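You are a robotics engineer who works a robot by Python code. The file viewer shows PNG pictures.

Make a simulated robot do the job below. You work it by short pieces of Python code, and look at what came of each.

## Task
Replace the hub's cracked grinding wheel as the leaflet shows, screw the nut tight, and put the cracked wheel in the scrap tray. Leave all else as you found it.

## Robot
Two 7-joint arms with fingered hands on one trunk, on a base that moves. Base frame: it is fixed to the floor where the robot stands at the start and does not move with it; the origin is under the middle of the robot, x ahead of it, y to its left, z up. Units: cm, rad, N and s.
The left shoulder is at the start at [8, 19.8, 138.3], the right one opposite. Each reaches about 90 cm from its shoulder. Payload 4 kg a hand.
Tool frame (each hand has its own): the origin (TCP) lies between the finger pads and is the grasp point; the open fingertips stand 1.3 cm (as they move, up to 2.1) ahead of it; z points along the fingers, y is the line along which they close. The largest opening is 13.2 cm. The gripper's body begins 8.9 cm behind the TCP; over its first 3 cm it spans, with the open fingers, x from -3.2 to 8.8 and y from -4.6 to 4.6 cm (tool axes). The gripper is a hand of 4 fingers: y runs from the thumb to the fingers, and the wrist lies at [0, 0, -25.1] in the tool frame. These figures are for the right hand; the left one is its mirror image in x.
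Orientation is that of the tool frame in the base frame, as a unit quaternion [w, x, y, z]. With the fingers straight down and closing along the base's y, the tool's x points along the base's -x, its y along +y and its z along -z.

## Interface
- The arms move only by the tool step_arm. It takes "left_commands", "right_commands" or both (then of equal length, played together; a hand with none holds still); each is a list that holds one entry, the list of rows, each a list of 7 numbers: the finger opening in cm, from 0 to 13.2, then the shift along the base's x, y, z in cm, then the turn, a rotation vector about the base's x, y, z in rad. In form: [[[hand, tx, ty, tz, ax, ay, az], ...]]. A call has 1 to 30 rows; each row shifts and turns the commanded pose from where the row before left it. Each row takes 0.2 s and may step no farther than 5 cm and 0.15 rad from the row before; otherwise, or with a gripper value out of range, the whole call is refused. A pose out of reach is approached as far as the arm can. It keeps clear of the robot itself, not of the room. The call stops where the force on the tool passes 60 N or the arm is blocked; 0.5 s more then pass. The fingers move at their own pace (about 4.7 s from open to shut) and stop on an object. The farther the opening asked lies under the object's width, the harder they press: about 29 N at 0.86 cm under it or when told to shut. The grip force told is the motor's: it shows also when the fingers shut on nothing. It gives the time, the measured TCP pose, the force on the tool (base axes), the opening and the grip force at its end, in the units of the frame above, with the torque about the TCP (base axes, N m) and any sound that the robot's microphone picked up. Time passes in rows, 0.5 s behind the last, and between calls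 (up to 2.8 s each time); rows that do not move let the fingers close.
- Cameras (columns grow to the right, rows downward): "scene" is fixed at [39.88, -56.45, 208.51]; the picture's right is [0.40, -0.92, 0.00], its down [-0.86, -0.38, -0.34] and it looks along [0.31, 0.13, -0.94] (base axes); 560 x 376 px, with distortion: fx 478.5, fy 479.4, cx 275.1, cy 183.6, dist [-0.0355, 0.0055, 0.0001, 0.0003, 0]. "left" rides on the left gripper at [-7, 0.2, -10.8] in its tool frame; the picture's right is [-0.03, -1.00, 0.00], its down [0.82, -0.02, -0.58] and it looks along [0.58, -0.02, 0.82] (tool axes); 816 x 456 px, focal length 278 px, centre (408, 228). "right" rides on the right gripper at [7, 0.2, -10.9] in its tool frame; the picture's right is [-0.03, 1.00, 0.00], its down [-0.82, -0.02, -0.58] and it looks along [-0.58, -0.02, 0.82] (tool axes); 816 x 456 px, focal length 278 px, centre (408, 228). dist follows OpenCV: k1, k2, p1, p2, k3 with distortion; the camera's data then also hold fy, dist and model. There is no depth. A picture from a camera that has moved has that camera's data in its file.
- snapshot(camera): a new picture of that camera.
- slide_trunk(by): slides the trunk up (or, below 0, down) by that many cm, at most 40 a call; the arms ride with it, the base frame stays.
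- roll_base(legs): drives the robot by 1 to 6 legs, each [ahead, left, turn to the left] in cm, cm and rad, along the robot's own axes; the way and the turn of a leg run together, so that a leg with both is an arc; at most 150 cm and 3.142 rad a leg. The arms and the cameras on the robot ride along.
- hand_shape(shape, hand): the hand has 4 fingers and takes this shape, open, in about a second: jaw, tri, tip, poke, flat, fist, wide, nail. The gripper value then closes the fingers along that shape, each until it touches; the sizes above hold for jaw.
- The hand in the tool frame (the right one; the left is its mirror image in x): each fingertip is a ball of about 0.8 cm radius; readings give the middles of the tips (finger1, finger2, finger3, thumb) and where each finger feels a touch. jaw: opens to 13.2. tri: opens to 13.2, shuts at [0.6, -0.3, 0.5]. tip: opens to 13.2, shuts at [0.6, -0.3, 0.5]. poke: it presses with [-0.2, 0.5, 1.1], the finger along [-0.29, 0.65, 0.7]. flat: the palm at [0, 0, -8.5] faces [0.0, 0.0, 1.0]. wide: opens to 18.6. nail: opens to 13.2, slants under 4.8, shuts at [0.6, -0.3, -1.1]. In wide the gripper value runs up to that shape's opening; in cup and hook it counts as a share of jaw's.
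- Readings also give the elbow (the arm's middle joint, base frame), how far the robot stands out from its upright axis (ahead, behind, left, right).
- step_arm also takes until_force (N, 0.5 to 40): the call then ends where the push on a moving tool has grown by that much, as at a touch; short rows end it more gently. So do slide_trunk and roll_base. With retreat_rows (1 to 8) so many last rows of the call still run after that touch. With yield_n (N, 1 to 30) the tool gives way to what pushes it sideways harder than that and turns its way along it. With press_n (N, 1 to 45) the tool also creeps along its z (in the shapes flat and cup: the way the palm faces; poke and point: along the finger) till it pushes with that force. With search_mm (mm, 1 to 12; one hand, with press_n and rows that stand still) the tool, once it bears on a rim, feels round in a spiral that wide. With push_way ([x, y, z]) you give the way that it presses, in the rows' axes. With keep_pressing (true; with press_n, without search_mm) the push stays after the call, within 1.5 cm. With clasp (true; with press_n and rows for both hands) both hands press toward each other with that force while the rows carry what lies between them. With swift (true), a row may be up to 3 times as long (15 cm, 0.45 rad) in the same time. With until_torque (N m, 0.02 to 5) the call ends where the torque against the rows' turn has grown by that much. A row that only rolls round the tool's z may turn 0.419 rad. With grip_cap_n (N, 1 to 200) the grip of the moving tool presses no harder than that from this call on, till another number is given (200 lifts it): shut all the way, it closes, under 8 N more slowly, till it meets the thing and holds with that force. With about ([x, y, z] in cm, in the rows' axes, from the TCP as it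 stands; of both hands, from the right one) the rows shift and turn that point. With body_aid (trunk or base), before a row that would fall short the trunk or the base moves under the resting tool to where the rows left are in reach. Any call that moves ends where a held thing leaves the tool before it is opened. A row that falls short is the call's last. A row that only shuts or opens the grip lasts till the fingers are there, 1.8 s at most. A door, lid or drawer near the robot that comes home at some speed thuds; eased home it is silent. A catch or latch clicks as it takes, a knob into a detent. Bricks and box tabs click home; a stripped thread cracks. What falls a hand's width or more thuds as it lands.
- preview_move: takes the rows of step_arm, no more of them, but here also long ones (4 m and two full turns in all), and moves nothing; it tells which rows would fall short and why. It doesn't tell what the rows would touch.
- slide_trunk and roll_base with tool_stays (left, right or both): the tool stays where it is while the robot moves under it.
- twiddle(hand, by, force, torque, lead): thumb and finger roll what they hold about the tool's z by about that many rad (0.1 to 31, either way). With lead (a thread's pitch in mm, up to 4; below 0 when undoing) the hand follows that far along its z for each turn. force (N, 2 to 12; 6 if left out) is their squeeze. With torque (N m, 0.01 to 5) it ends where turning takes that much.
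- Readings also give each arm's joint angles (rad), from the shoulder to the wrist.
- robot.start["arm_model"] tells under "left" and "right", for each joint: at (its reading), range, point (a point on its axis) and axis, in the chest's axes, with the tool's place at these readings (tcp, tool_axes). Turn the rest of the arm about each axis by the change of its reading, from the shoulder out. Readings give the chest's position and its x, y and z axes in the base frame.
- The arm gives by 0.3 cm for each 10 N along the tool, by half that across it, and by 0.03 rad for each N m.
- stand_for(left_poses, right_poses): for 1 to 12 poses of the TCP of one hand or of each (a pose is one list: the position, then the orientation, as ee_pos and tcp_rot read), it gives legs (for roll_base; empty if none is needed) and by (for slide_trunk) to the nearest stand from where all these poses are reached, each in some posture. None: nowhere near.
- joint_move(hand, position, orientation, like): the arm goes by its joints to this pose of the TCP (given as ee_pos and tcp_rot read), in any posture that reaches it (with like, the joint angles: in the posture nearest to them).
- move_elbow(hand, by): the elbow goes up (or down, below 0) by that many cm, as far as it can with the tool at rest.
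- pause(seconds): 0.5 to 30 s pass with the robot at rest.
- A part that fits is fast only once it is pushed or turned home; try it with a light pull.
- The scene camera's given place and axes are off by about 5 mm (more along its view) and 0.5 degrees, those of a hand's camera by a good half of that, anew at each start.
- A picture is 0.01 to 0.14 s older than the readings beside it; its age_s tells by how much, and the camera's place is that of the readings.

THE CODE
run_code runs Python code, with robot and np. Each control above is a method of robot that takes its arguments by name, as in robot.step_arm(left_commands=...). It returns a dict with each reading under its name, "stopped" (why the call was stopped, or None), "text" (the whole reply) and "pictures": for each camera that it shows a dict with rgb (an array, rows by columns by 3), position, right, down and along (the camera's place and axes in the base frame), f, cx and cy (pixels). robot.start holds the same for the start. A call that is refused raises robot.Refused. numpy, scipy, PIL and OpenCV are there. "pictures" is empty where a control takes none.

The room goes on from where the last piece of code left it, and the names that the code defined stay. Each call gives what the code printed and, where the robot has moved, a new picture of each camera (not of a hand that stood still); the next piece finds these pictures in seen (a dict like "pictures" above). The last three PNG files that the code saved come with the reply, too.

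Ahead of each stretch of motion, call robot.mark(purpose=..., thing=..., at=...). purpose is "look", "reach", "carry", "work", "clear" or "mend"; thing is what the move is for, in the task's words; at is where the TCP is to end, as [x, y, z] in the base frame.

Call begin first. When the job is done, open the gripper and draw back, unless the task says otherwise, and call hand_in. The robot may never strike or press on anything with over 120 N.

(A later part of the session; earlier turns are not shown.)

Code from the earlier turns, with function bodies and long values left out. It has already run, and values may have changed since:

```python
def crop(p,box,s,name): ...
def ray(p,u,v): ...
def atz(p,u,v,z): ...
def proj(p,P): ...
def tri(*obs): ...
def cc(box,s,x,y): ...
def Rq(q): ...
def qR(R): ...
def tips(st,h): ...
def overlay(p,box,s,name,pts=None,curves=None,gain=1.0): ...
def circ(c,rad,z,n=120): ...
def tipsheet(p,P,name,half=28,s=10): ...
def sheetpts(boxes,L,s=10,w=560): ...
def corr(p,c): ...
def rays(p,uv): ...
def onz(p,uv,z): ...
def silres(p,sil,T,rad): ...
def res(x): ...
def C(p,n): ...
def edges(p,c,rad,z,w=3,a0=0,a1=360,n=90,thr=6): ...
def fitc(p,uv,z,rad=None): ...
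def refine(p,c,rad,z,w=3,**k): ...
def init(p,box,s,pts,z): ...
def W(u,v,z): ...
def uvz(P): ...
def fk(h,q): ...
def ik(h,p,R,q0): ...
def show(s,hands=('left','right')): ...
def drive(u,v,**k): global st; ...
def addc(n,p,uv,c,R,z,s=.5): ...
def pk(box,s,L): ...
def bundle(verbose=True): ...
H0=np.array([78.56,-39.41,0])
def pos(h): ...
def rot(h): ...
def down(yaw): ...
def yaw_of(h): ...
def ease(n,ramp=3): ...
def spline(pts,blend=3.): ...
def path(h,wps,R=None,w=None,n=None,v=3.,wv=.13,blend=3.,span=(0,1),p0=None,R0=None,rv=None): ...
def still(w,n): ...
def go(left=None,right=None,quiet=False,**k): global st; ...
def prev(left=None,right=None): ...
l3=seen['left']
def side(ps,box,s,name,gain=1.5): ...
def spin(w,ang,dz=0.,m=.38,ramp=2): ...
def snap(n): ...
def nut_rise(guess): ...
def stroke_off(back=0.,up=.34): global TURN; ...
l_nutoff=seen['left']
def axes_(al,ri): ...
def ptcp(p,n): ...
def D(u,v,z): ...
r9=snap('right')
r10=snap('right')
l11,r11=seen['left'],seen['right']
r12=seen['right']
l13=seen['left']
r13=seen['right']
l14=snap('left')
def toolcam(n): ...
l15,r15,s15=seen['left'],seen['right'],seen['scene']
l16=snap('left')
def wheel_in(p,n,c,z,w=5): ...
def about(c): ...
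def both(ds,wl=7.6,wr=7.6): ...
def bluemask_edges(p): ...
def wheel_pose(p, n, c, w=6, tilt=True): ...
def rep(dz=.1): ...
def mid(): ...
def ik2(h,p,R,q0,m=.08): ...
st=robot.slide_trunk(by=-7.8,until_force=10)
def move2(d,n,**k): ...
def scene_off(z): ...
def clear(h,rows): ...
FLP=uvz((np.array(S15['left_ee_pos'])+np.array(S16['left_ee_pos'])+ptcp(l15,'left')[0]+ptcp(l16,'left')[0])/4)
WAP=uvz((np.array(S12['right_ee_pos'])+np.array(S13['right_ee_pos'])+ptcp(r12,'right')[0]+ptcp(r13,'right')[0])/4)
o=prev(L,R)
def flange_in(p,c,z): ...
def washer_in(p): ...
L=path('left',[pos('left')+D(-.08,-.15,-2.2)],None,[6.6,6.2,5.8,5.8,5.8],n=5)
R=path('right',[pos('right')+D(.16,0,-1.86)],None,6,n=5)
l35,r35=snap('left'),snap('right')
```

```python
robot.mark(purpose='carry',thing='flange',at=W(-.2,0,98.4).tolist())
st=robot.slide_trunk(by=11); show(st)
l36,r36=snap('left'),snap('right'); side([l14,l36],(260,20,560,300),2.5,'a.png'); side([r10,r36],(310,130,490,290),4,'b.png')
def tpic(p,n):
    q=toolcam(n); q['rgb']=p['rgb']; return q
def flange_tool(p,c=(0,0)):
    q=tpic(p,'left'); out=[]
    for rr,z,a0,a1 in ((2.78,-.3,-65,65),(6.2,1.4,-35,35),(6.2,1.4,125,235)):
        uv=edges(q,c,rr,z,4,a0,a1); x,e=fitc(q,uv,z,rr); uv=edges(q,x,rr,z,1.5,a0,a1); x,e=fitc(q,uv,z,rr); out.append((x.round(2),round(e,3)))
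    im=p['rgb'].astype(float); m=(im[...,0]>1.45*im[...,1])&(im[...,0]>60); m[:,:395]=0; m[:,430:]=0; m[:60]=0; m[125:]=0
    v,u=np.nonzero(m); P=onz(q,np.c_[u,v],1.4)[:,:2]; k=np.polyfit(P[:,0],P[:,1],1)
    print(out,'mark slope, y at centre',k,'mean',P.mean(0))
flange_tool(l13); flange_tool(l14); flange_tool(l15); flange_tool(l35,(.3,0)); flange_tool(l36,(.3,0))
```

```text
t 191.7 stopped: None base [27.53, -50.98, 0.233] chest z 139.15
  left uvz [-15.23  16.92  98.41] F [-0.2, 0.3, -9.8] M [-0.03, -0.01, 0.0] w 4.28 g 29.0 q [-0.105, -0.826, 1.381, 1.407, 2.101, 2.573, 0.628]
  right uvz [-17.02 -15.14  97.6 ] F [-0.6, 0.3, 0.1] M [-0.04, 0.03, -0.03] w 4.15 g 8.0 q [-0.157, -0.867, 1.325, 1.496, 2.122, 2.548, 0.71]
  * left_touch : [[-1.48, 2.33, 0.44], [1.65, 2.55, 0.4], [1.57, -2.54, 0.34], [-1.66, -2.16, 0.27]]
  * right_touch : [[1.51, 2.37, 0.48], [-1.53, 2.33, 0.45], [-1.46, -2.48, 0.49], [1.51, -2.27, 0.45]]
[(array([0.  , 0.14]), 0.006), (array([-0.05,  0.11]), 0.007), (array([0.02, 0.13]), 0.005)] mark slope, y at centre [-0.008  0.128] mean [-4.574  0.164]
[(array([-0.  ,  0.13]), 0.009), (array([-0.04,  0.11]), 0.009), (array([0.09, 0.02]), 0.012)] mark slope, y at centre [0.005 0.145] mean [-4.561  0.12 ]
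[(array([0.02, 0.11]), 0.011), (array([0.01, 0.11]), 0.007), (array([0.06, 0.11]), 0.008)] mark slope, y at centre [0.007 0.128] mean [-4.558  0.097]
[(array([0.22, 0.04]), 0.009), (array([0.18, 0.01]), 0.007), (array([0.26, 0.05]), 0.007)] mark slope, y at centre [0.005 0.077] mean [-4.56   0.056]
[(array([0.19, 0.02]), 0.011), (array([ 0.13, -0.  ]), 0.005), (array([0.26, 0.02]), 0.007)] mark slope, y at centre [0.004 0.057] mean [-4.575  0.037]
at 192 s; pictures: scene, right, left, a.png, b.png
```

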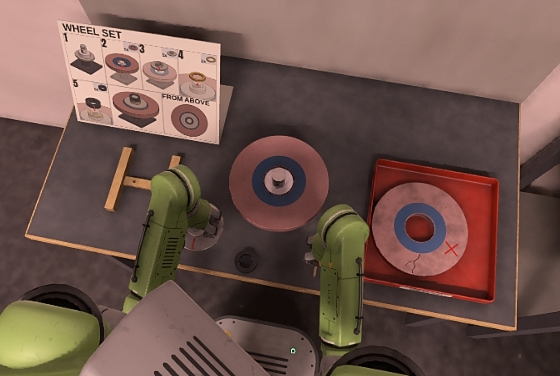

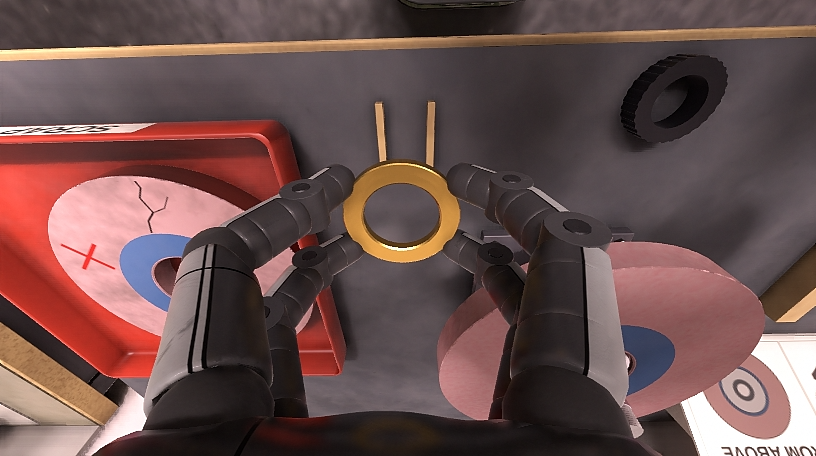

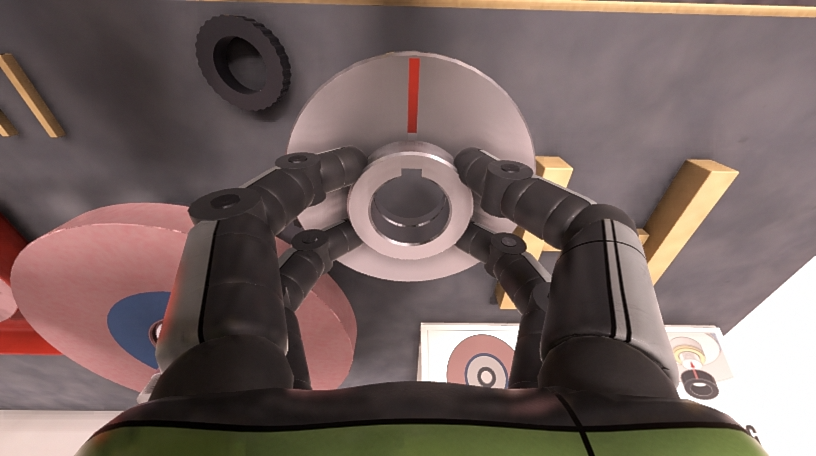

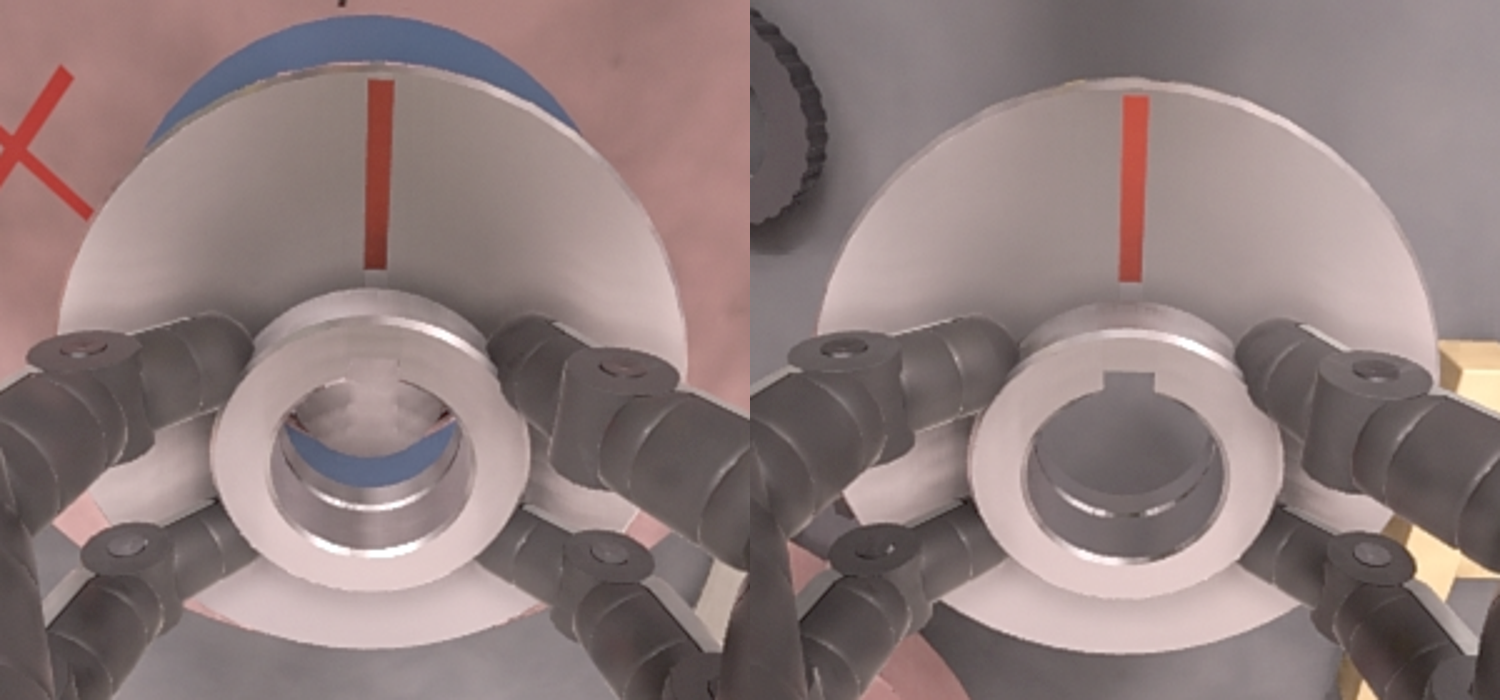

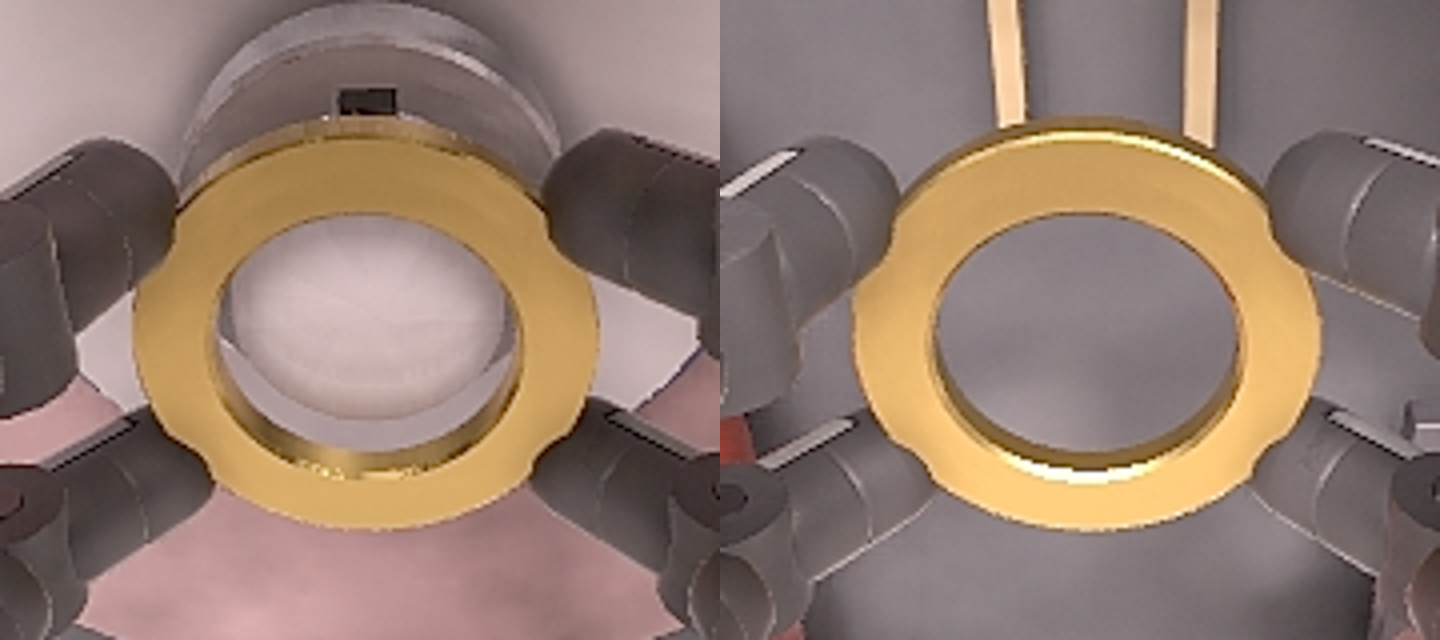

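```python
L=path('left',[W(-13.5,15,103.9),W(-.27,-.05,104.2),W(-.27,-.05,103.6)],down(np.pi),3,n=15,blend=3)
o=prev(L); go(L)
l37=snap('left'); flange_tool(l37,(.3,0))
def hub_rel(p,n,arcs=((-110,-60),(-20,45),(85,140))):
    q=C(p,n); t=ptcp(p,n)[0]; c=H0[:2]; rr=12.5; z=96.1
    for w in (7,3,1.5):
        uv=np.vstack([e for e in (edges(q,c,rr,z,w,a0,a1,40) for a0,a1 in arcs) if len(e)]); x,e=fitc(q,uv,z); c=x[:2]; rr=x[2]
    cz=q['position'][2]; z2=cz-(cz-z)*12.5/rr; x,e=fitc(q,uv,z2); d=uvz([x[0],x[1],z2])-uvz(t); print('wheel rel tcp',d,'err',round(e,3),'tcp',uvz(t)); return d
for p in (l13,l14,l37): hub_rel(p,'left')
side([l14,l37],(330,140,490,270),4.5,'a.png'); print(yaw_of('left'),(rot('left')*down(np.pi).inv()).as_rotvec())
```

```text
every row is in reach
left fingertips at the last pose, as now bent (base frame): [[77.0, -42.5, 103.1], [80.6, -42.0, 103.1], [79.3, -36.4, 103.2], [75.7, -37.5, 103.2]]
t 195.3 stopped: None base [27.53, -50.98, 0.233] chest z 139.26
  left uvz [ -0.48  -0.12 103.58] F [0.8, 0.7, -9.6] M [0.03, 0.0, 0.0] w 4.3 g 29.2 q [-0.431, 0.082, 1.175, 0.696, 2.117, 2.552, 0.972]
  * left_touch : [[-1.47, 2.3, 0.37], [1.63, 2.52, 0.44], [1.63, -2.41, 0.38], [-1.58, -2.34, 0.41]]
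  * right_touch : [[1.52, 2.39, 0.43], [-1.58, 2.44, 0.51], [-1.54, -2.37, 0.49], [1.53, -2.27, 0.4]]
  * left joints allow a turn about the tool's z of : [4.189, -2.269]
[(array([0.21, 0.02]), 0.008), (array([0.37, 0.57]), 0.022), (array([ 0.33, -0.06]), 0.015)] mark slope, y at centre [0.01  0.057] mean [-4.55   0.014]
wheel rel tcp [ 0.018 -0.094 -2.328] err 0.008 tcp [-0.107  0.046 98.447]
wheel rel tcp [-0.063 -0.102 -7.828] err 0.014 tcp [  0.042   0.029 103.945]
wheel rel tcp [ 0.483  0.07  -7.454] err 0.011 tcp [ -0.526  -0.075 103.616]
3.1399708580583705 [-0.     0.002 -0.002]
at 195 s; pictures: scene, left, a.png
```

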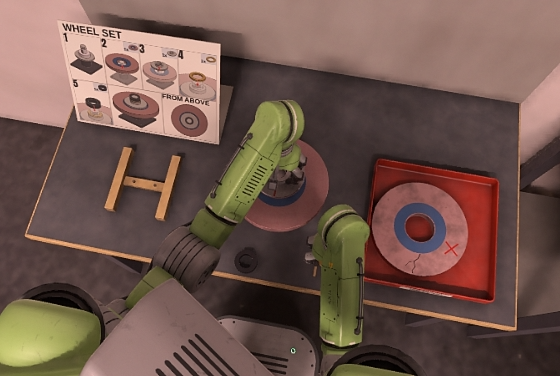

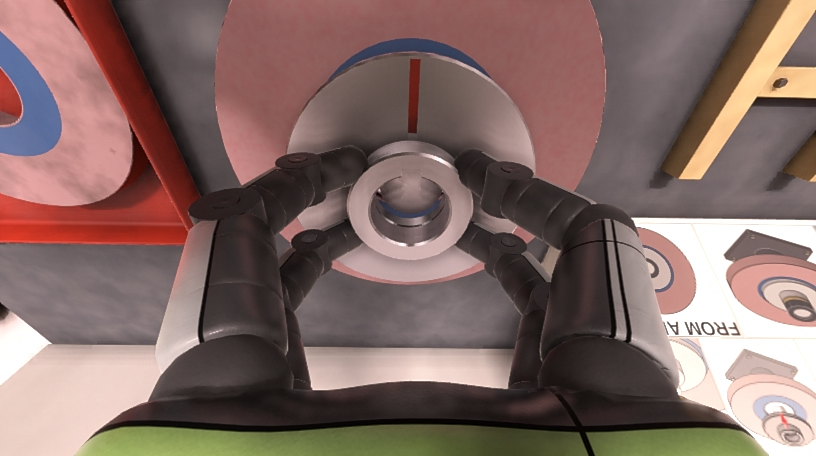

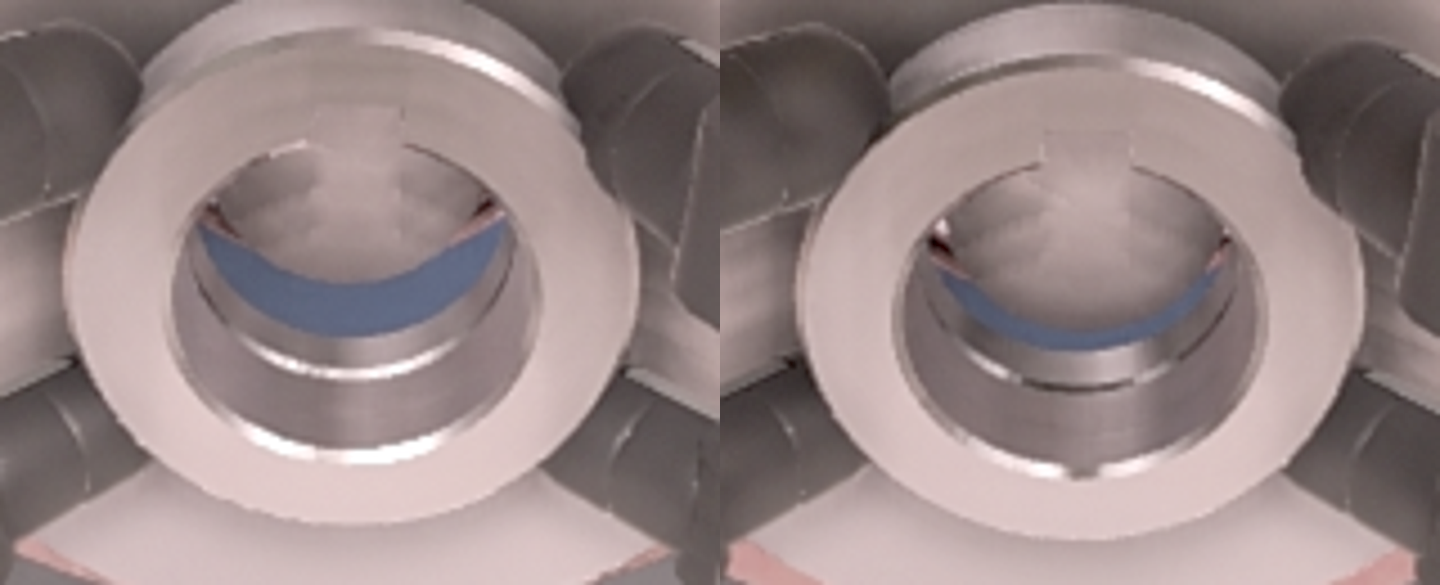

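```python
rows=[[3,*map(float,D(.14,.04,-.1)),0,0,0],[3,*map(float,D(.1,.02,-.2)),0,0,0]]+[[3,0,0,-d,0,0,0] for d in [.25]*4+[.3]*11+[.25,.2,.2,.2,.2,.15,.15]]
go(rows,until_force=11)
l38=snap('left'); hub_rel(l38,'left'); side([l13,l38],(260,20,560,300),2.5,'a.png')
```

```text
t 200.7 stopped: stopped in row 24 (left hand): the force on the tool changed by as much as was asked; the commanded pose now lies on the row's line, as far along as the tool got base [27.53, -50.98, 0.233] chest z 139.25
  left uvz [-0.23 -0.1  98.33] F [-0.8, -0.3, -6.4] M [0.01, 0.12, 0.04] w 4.28 g 28.9 q [-0.429, 0.094, 0.99, 0.794, 2.231, 2.396, 1.094]
  * left_touch : [[-1.53, 2.31, 0.4], [1.56, 2.53, 0.38], [1.65, -2.63, 0.48], [-1.57, -2.32, 0.42]]
  * right_touch : [[1.48, 2.4, 0.45], [-1.51, 2.28, 0.47], [-1.46, -2.35, 0.48], [1.48, -2.45, 0.51]]
  * left joints allow a turn about the tool's z of : [4.363, -2.269]
  * stopped in row 24 (left hand) : the force on the tool changed by as much as was asked; the commanded pose now lies on the row's line, as far along as the tool got
wheel rel tcp [ 0.276 -0.011 -2.348] err 0.01 tcp [-0.169 -0.014 98.463]
at 201 s; pictures: scene, left, a.png
```

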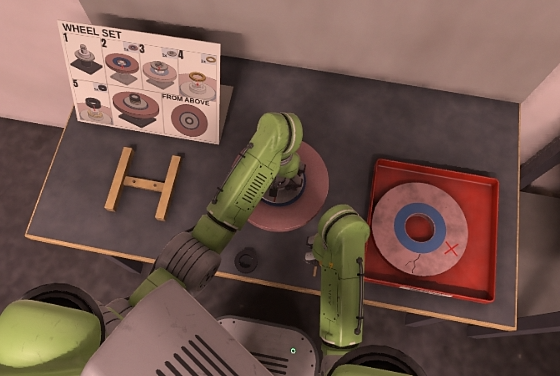

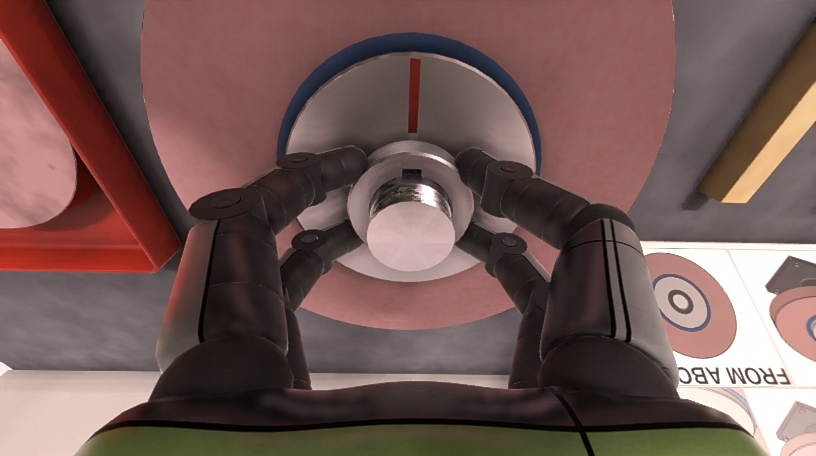

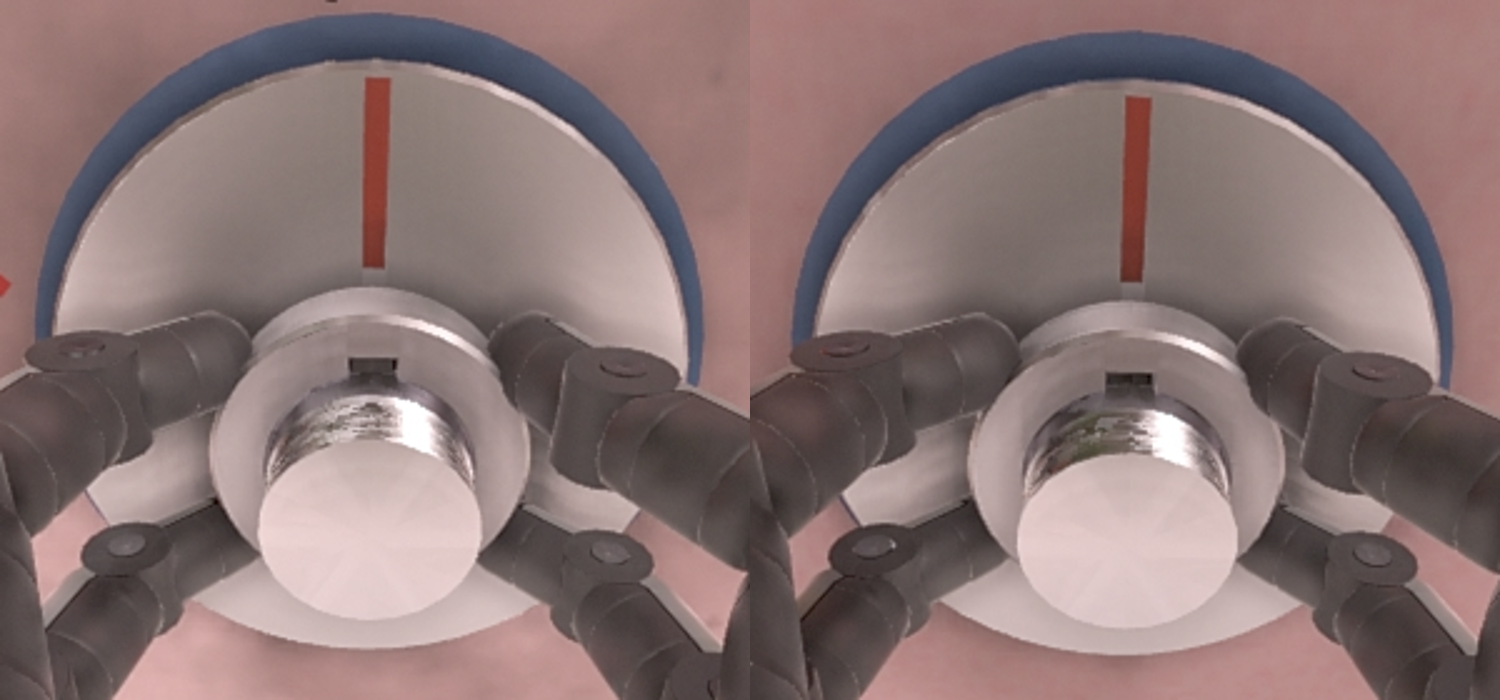

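```python
robot.mark(purpose='clear',thing='flange',at=W(-18,15,101).tolist())
go([[3,0,0,-.1,0,0,0],[6.8,0,0,.15,0,0,0]])
L=path('left',[pos('left')+D(0,0,5.6),W(-18,15,101.5)],down(np.pi),6.8,n=15,blend=2.)
R=still(3.8,5)+path('right',[W(-15.5,-14,103),W(.08,-.03,103.2),W(.08,-.03,102.1)],down(0),3.8,n=16,blend=3)
o=prev(L,R)
if o['text'].startswith('every row'):
    robot.mark(purpose='carry',thing='washer',at=W(.08,-.03,99.55).tolist())
    go(L,R)
    r39=snap('right'); AR=((-110,-60),(-10,35),(100,135))
    for p in (r9,r10,r39): hub_rel(p,'right',AR)
    side([r10,r39],(310,110,490,290),4,'a.png')
```

```text
t 202.1 stopped: None base [27.53, -50.98, 0.233] chest z 139.17
  left uvz [-0.21 -0.07 98.33] F [-0.2, 0.4, 2.8] M [-0.05, 0.02, -0.02] w 6.83 g 0.1 q [-0.428, 0.094, 0.986, 0.799, 2.234, 2.391, 1.096]
  * left_touch : [[-2.03, 4.42, 1.4], None, [1.6, -4.38, 1.35], None]
  * right_touch : [[1.49, 2.41, 0.54], [-1.51, 2.29, 0.47], [-1.52, -2.32, 0.51], [1.49, -2.44, 0.51]]
  * left joints allow a turn about the tool's z of : [4.363, -2.269]
every row is in reach
left fingertips at the last pose, as now bent (base frame): [[56.8, -33.4, 101.1], [60.4, -32.7, 101.1], [58.4, -24.4, 101.0], [54.9, -25.2, 101.1]]
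right fingertips at the last pose, as now bent (base frame): [[76.2, -37.2, 101.7], [79.7, -36.4, 101.7], [81.0, -41.8, 101.7], [77.5, -42.7, 101.7]]
t 207.4 stopped: None base [27.53, -50.98, 0.233] chest z 139.18
  left uvz [-17.97  14.95 101.55] F [0.2, 0.7, -0.1] M [0.01, -0.01, -0.01] w 6.81 g 0.1 q [-0.19, -0.976, 1.497, 1.484, 2.005, 2.684, 0.621]
  right uvz [  0.01  -0.13 102.2 ] F [-0.1, -0.9, -1.3] M [-0.01, -0.02, -0.01] w 4.14 g 7.9 q [-0.412, 0.086, 1.127, 0.716, 2.162, 2.498, 1.004]
  * right_touch : [[1.52, 2.42, 0.49], [-1.44, 2.3, 0.45], [-1.47, -2.32, 0.47], [1.44, -2.38, 0.49]]
  * left joints allow a turn about the tool's z of : [3.665, -2.443]
  * right joints allow a turn about the tool's z of : [2.269, -4.189]
wheel rel tcp [ 0.069 -0.003 -3.495] err 0.007 tcp [ 0.087  0.072 99.543]
wheel rel tcp [ 0.074  0.005 -5.87 ] err 0.009 tcp [  0.014  -0.03  101.873]
wheel rel tcp [ 0.032  0.021 -6.163] err 0.012 tcp [  0.034   0.054 102.081]
at 207 s; pictures: scene, right, left, a.png
```

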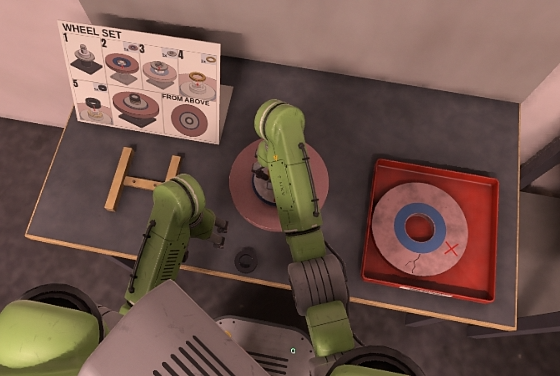

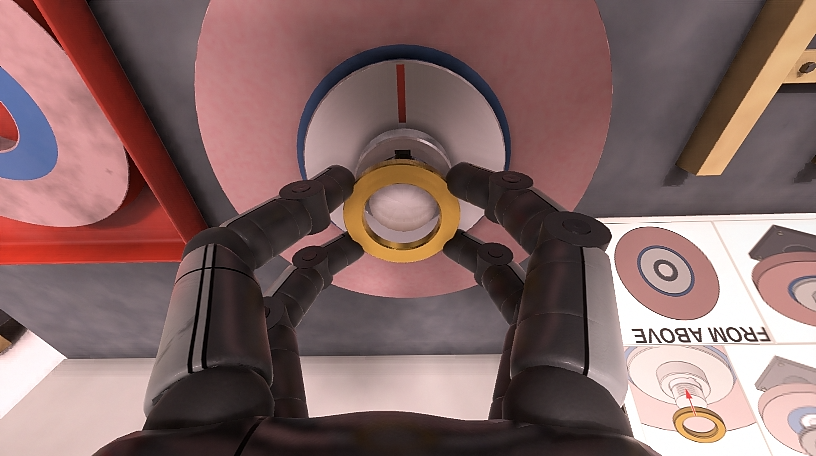

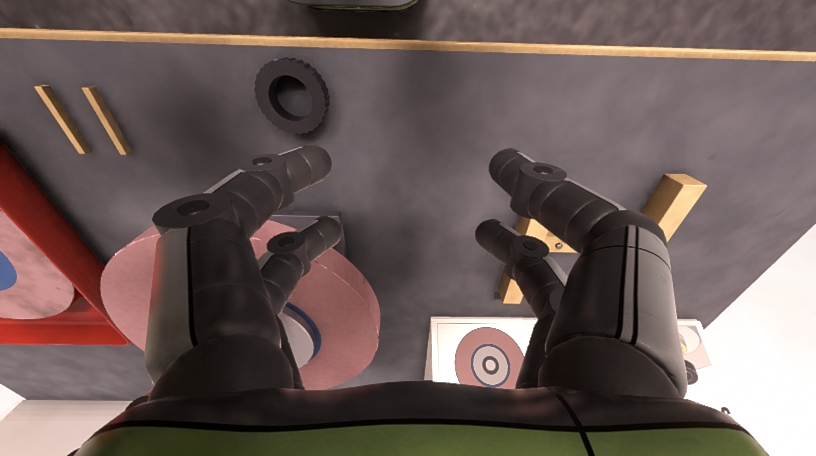

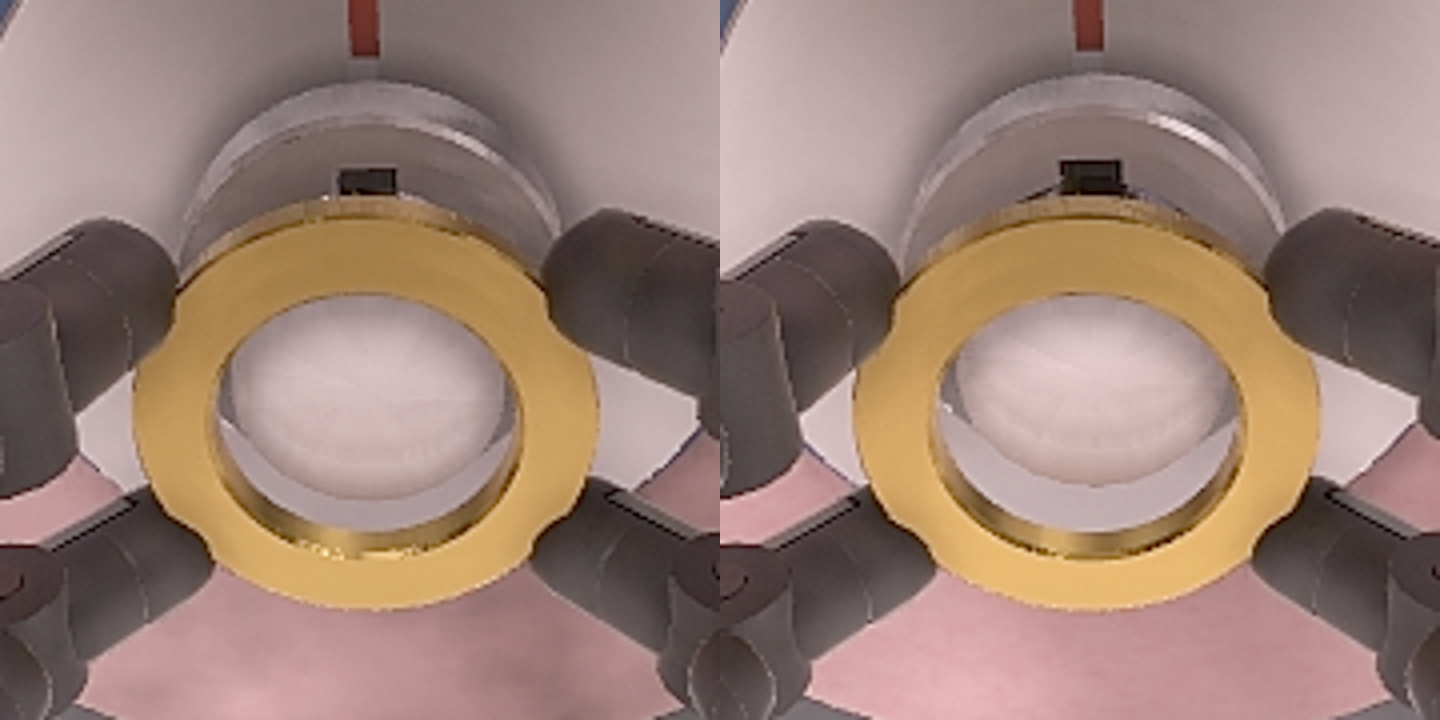

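```python
l39=seen['left']
rows=[[3.8,*map(float,D(-.05,.03,-.2)),0,0,0]]+[[3.8,0,0,-d,0,0,0] for d in [.2]*4+[.25]*5+[.2,.15,.1,.1]]
go(right=rows,until_force=3.5)
r40=snap('right'); hub_rel(r40,'right',AR); side([r9,r40],(310,110,490,290),4,'a.png')
```

```text
t 211.0 stopped: stopped in row 14 (right hand): the force on the tool changed by as much as was asked; the commanded pose now lies on the row's line, as far along as the tool got base [27.53, -50.98, 0.233] chest z 139.17
  right uvz [ 0.15  0.03 99.54] F [0.0, -0.5, 1.0] M [-0.02, -0.01, 0.01] w 4.15 g 8.1 q [-0.412, 0.089, 1.038, 0.764, 2.22, 2.419, 1.063]
  * right_touch : [[1.52, 2.41, 0.48], [-1.52, 2.34, 0.54], [-1.44, -2.4, 0.48], [1.52, -2.35, 0.52]]
  * right joints allow a turn about the tool's z of : [2.269, -4.189]
  * stopped in row 14 (right hand) : the force on the tool changed by as much as was asked; the commanded pose now lies on the row's line, as far along as the tool got
wheel rel tcp [ 0.069 -0.029 -3.515] err 0.009 tcp [ 0.025 -0.083 99.479]
at 211 s; pictures: scene, right, a.png
```

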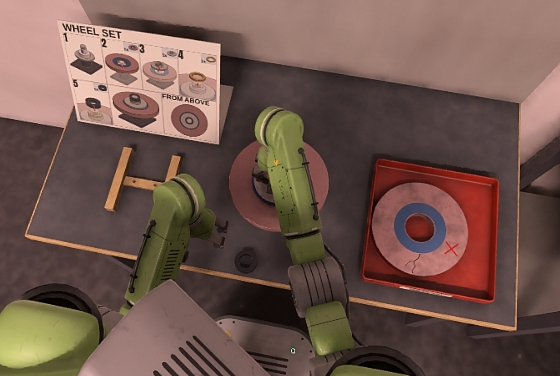

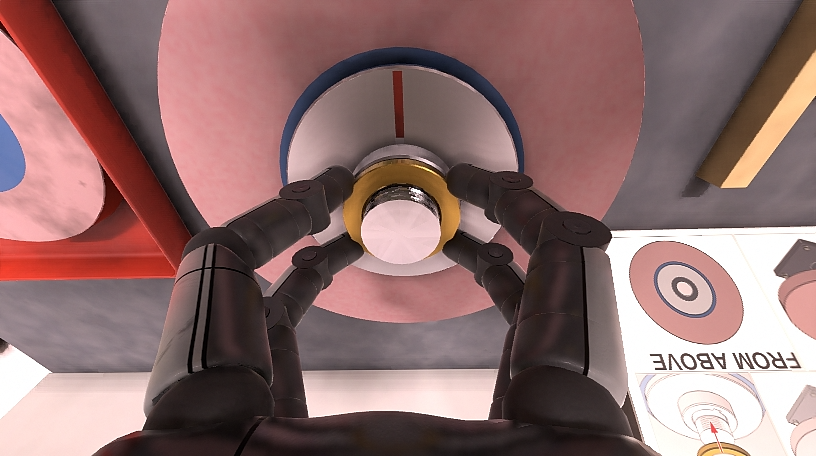

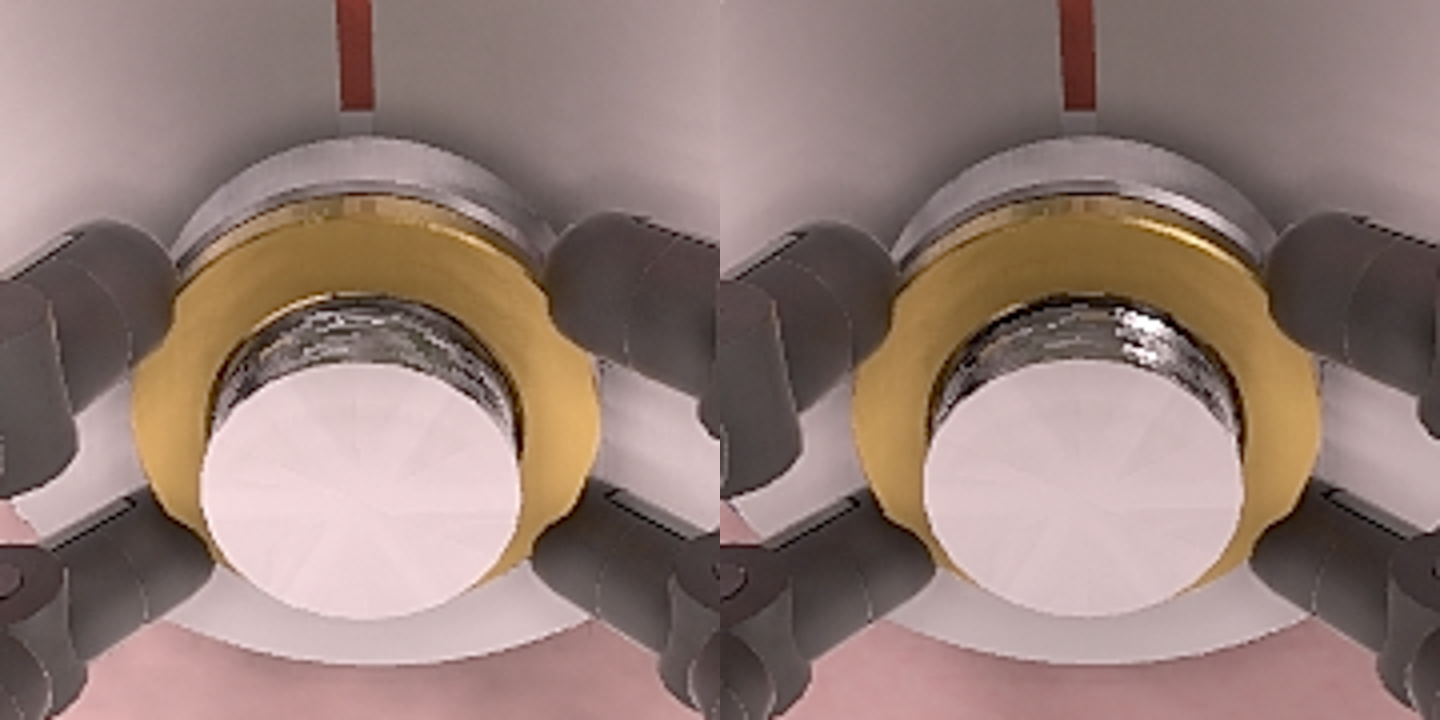

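```python
q=C(l39,'left'); x,e,uv=refine(q,W(-19.7,4.87,0),1.8,86.75,3); print(uvz([*x[:2],0]),x[2],e)
robot.mark(purpose='clear',thing='washer',at=W(-15,-31,103.5).tolist())
go(right=still(6.8,1),grip_cap_n=200)
R=path('right',[pos('right')+D(0,0,4.6),W(-15,-31,103.5)],down(0),6.8,n=18,blend=2.)
L=still(6.8,8)+path('left',[W(-19.7,4.9,96),W(-19.7,4.9,88.6)],down(np.pi),6.8,n=11,blend=4)
print(clear('left',L)); o=prev(L,R)
if o['text'].startswith('every row'):
    robot.mark(purpose='reach',thing='nut',at=W(-19.7,4.9,86.5).tolist())
    go(L,R)
    def nut_in(p,c,z):
        q=C(p,'left'); t=ptcp(p,'left')[0]; x,e,uv=refine(q,c,1.8,z,5); cz=q['position'][2]; z2=cz-(cz-z)*1.8/x[2]; x2,e=fitc(q,uv,z2)
        print('nut hole',uvz([*x[:2],z])-uvz(t),x[2],'if R=1.8',uvz([*x2[:2],z2])-uvz(t),e,'tcp',uvz(t))
    l41=snap('left'); nut_in(l41,W(-19.7,4.87,0),86.8)
```

```text
[-19.637   4.839   0.   ] 1.787176591173665 0.005
t 212.4 stopped: None base [27.53, -50.98, 0.233] chest z 139.17
  right uvz [ 0.07 -0.03 99.51] F [0.8, -0.5, 0.0] M [0.01, 0.02, -0.01] w 6.73 g 0.1 q [-0.41, 0.087, 1.037, 0.764, 2.222, 2.417, 1.063]
  * left_mean force : [-0.23, 0.04, -0.08]
  * right_mean force : [0.25, -0.08, 0.45]
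  * right joints allow a turn about the tool's z of : [2.269, -4.189]
[7.6 7.6 7.6 7.6 7.6 7.6 7.6 7.6 7.2 6.5 5.6 4.9 4.5 4.4 4.4 4.5 4.5 4.5 4.5]
right hand would fall short: row 14, 15, 16, 17, 18 (row 14: the arm would meet the robot's body; short by 1.2 cm and 0.0 rad; no clear posture reaches the last pose from here; it does with the base 0.0 cm ahead and 10.0 to the left; it does with the tool turned by [0.227, -0.14, 0.0] rad about the base axes; with body_aid the robot looks for a place from which the rows are in reach)
left fingertips at the last pose, as now bent (base frame): [[57.4, -43.6, 88.1], [60.9, -42.8, 88.1], [59.0, -34.6, 88.1], [55.5, -35.4, 88.1]]
right fingertips at the last pose, as now bent (base frame): [[68.2, -69.4, 103.1], [71.7, -68.6, 103.1], [73.6, -76.6, 103.1], [70.0, -77.6, 103.1]]
at 212 s; pictures: scene, right
```

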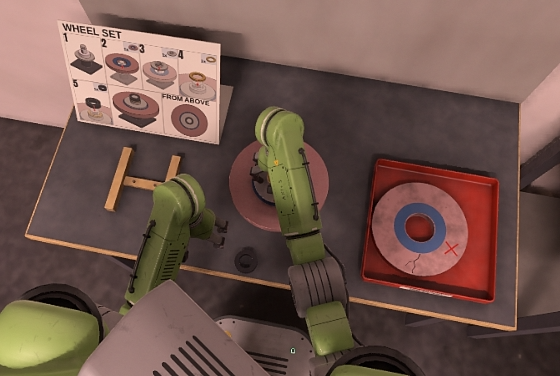

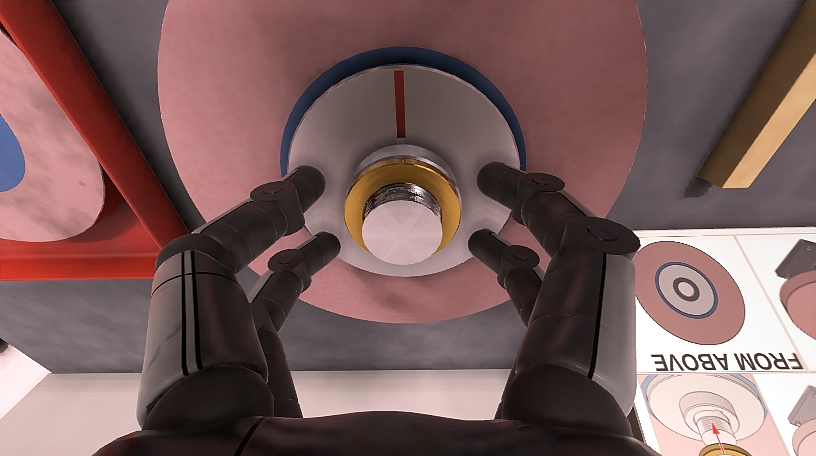

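```python
def nut_in(p,c,z):
    q=C(p,'left'); t=ptcp(p,'left')[0]; x,e,uv=refine(q,c,1.8,z,5); cz=q['position'][2]; z2=cz-(cz-z)*1.8/x[2]; x2,e=fitc(q,uv,z2)
    print('nut hole',uvz([*x[:2],z])-uvz(t),x[2],'if R=1.8',uvz([*x2[:2],z2])-uvz(t),e,'tcp',uvz(t))
R=path('right',[pos('right')+D(0,0,4.6),W(-9,-33,103)],down(0),6.8,n=18,blend=2.)
o=prev(L,R)
if o['text'].startswith('every row'):
    robot.mark(purpose='reach',thing='nut',at=W(-19.7,4.9,86.5).tolist())
    go(L,R)
    l41=snap('left'); nut_in(l41,W(-19.7,4.87,0),86.8); nut_in(l3,W(0,0,0),101); nut_in(l_nutoff,W(0,0,0),102)
```

```text
every row is in reach
left fingertips at the last pose, as now bent (base frame): [[57.4, -43.6, 88.1], [60.9, -42.8, 88.1], [59.0, -34.6, 88.1], [55.5, -35.4, 88.1]]
right fingertips at the last pose, as now bent (base frame): [[74.6, -69.9, 102.5], [78.1, -69.1, 102.5], [80.0, -77.2, 102.5], [76.4, -78.1, 102.5]]
t 217.3 stopped: None base [27.53, -50.98, 0.233] chest z 139.1
  left uvz [-19.64   4.93  88.57] F [0.0, 0.3, -0.5] M [0.05, -0.02, -0.02] w 6.81 g 0.1 q [-0.548, -0.604, 0.871, 1.541, 2.316, 2.276, 1.29]
  right uvz [ -9.1  -33.15 102.85] F [-0.2, 0.0, 0.3] M [0.02, 0.02, 0.01] w 6.78 g 0.0 q [0.368, -0.503, 1.55, 0.939, 2.058, 2.628, 0.119]
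  * left joints allow a turn about the tool's z of : [4.538, -1.745]
  * right joints allow a turn about the tool's z of : [2.967, -3.142]
nut hole [ 0.029 -0.064 -1.848] 1.792883041634714 if R=1.8 [ 0.055 -0.062 -1.899] 0.004205809422784146 tcp [-19.705   4.949  88.648]
nut hole [ 0.114 -0.025  0.4  ] 1.8119516600094185 if R=1.8 [ 0.153 -0.042  0.47 ] 0.0075577399084141295 tcp [ -0.137   0.162 100.6  ]
nut hole [ 0.094 -0.071  0.129] 1.8246507334669695 if R=1.8 [ 0.135 -0.149  0.276] 0.006303815449567929 tcp [ -0.026   0.222 101.871]
at 217 s; pictures: scene, right, left
```

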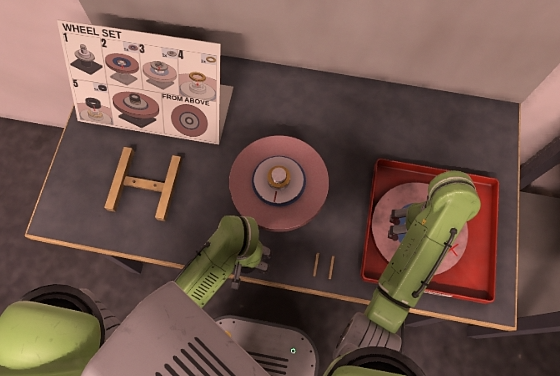

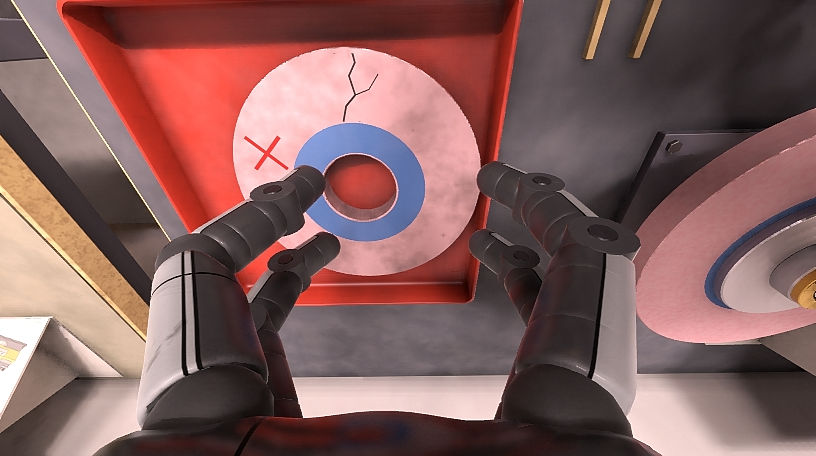

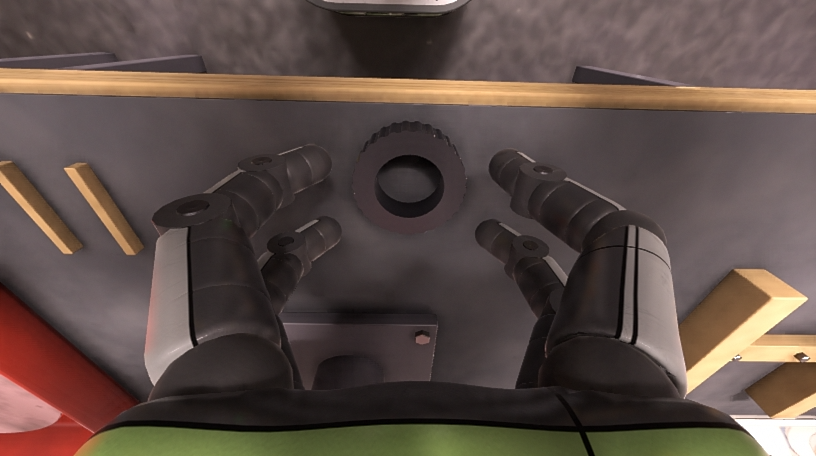

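```python
go(path('left',[pos('left')+D(.05,-.06,-2.17)],None,[6.6,6.3,6,6,6],n=5)+still(3.4,2))
l42=snap('left'); nut_in(l42,W(-19.7,4.87,0),86.8); print(st['left_fingertips'])
side([l3,l42],(320,110,500,280),4,'a.png',gain=1.8)
YN=np.pi+1.9
L=[[3.4,0,0,d,0,0,0] for d in (.3,.6)]+path('left',[W(-19.5,4.8,104),W(0,-.03,104.2),W(0,-.03,103)],None,3.4,n=24,span=(.25,.95),blend=4,p0=pos('left')+[0,0,.9],rv=(down(YN)*rot('left').inv()).as_rotvec())
print(clear('left',L),np.abs(np.array(L)).max(0)); o=prev(L)
```

```text
t 219.7 stopped: None base [27.53, -50.98, 0.233] chest z 139.1
  left uvz [-19.67   4.93  86.36] F [-0.2, 0.1, 0.7] M [0.02, 0.01, -0.01] w 4.36 g 29.3 q [-0.55, -0.572, 0.799, 1.527, 2.37, 2.19, 1.347]
  * left_mean force : [0.1, -0.08, -0.28]
  * left_touch : [[-1.55, 2.44, 0.34], [1.56, 2.42, 0.41], [1.57, -2.39, 0.35], [-1.71, -2.46, 0.42]]
  * right_mean force : [-0.24, -0.01, 0.07]
  * left joints allow a turn about the tool's z of : [4.538, -1.745]
nut hole [ 0.003 -0.061  0.445] 1.7848792208079902 if R=1.8 [ 0.059 -0.058  0.355] 0.004329292345934821 tcp [-19.79    4.806  86.355]
[[-1.83, 2.8, 0.41], [1.8, 2.72, 0.46], [1.84, -2.8, 0.34], [-1.86, -2.72, 0.4]]
[4.5 4.5 4.5 4.5 4.4 4.4 4.4 4.4 4.1 4.1 4.6 5.4 6.  6.4 6.5 6.5 6.6 6.6 6.6 6.6 6.6 6.6 6.6 6.5 6.  5.5] [3.4   1.641 0.022 1.641 0.    0.    0.123]
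every row is in reach
left fingertips at the last pose, as now bent (base frame): [[81.9, -39.5, 102.7], [80.0, -36.5, 102.7], [75.2, -39.5, 102.7], [77.3, -42.5, 102.7]]
at 220 s; pictures: scene, left, a.png
```

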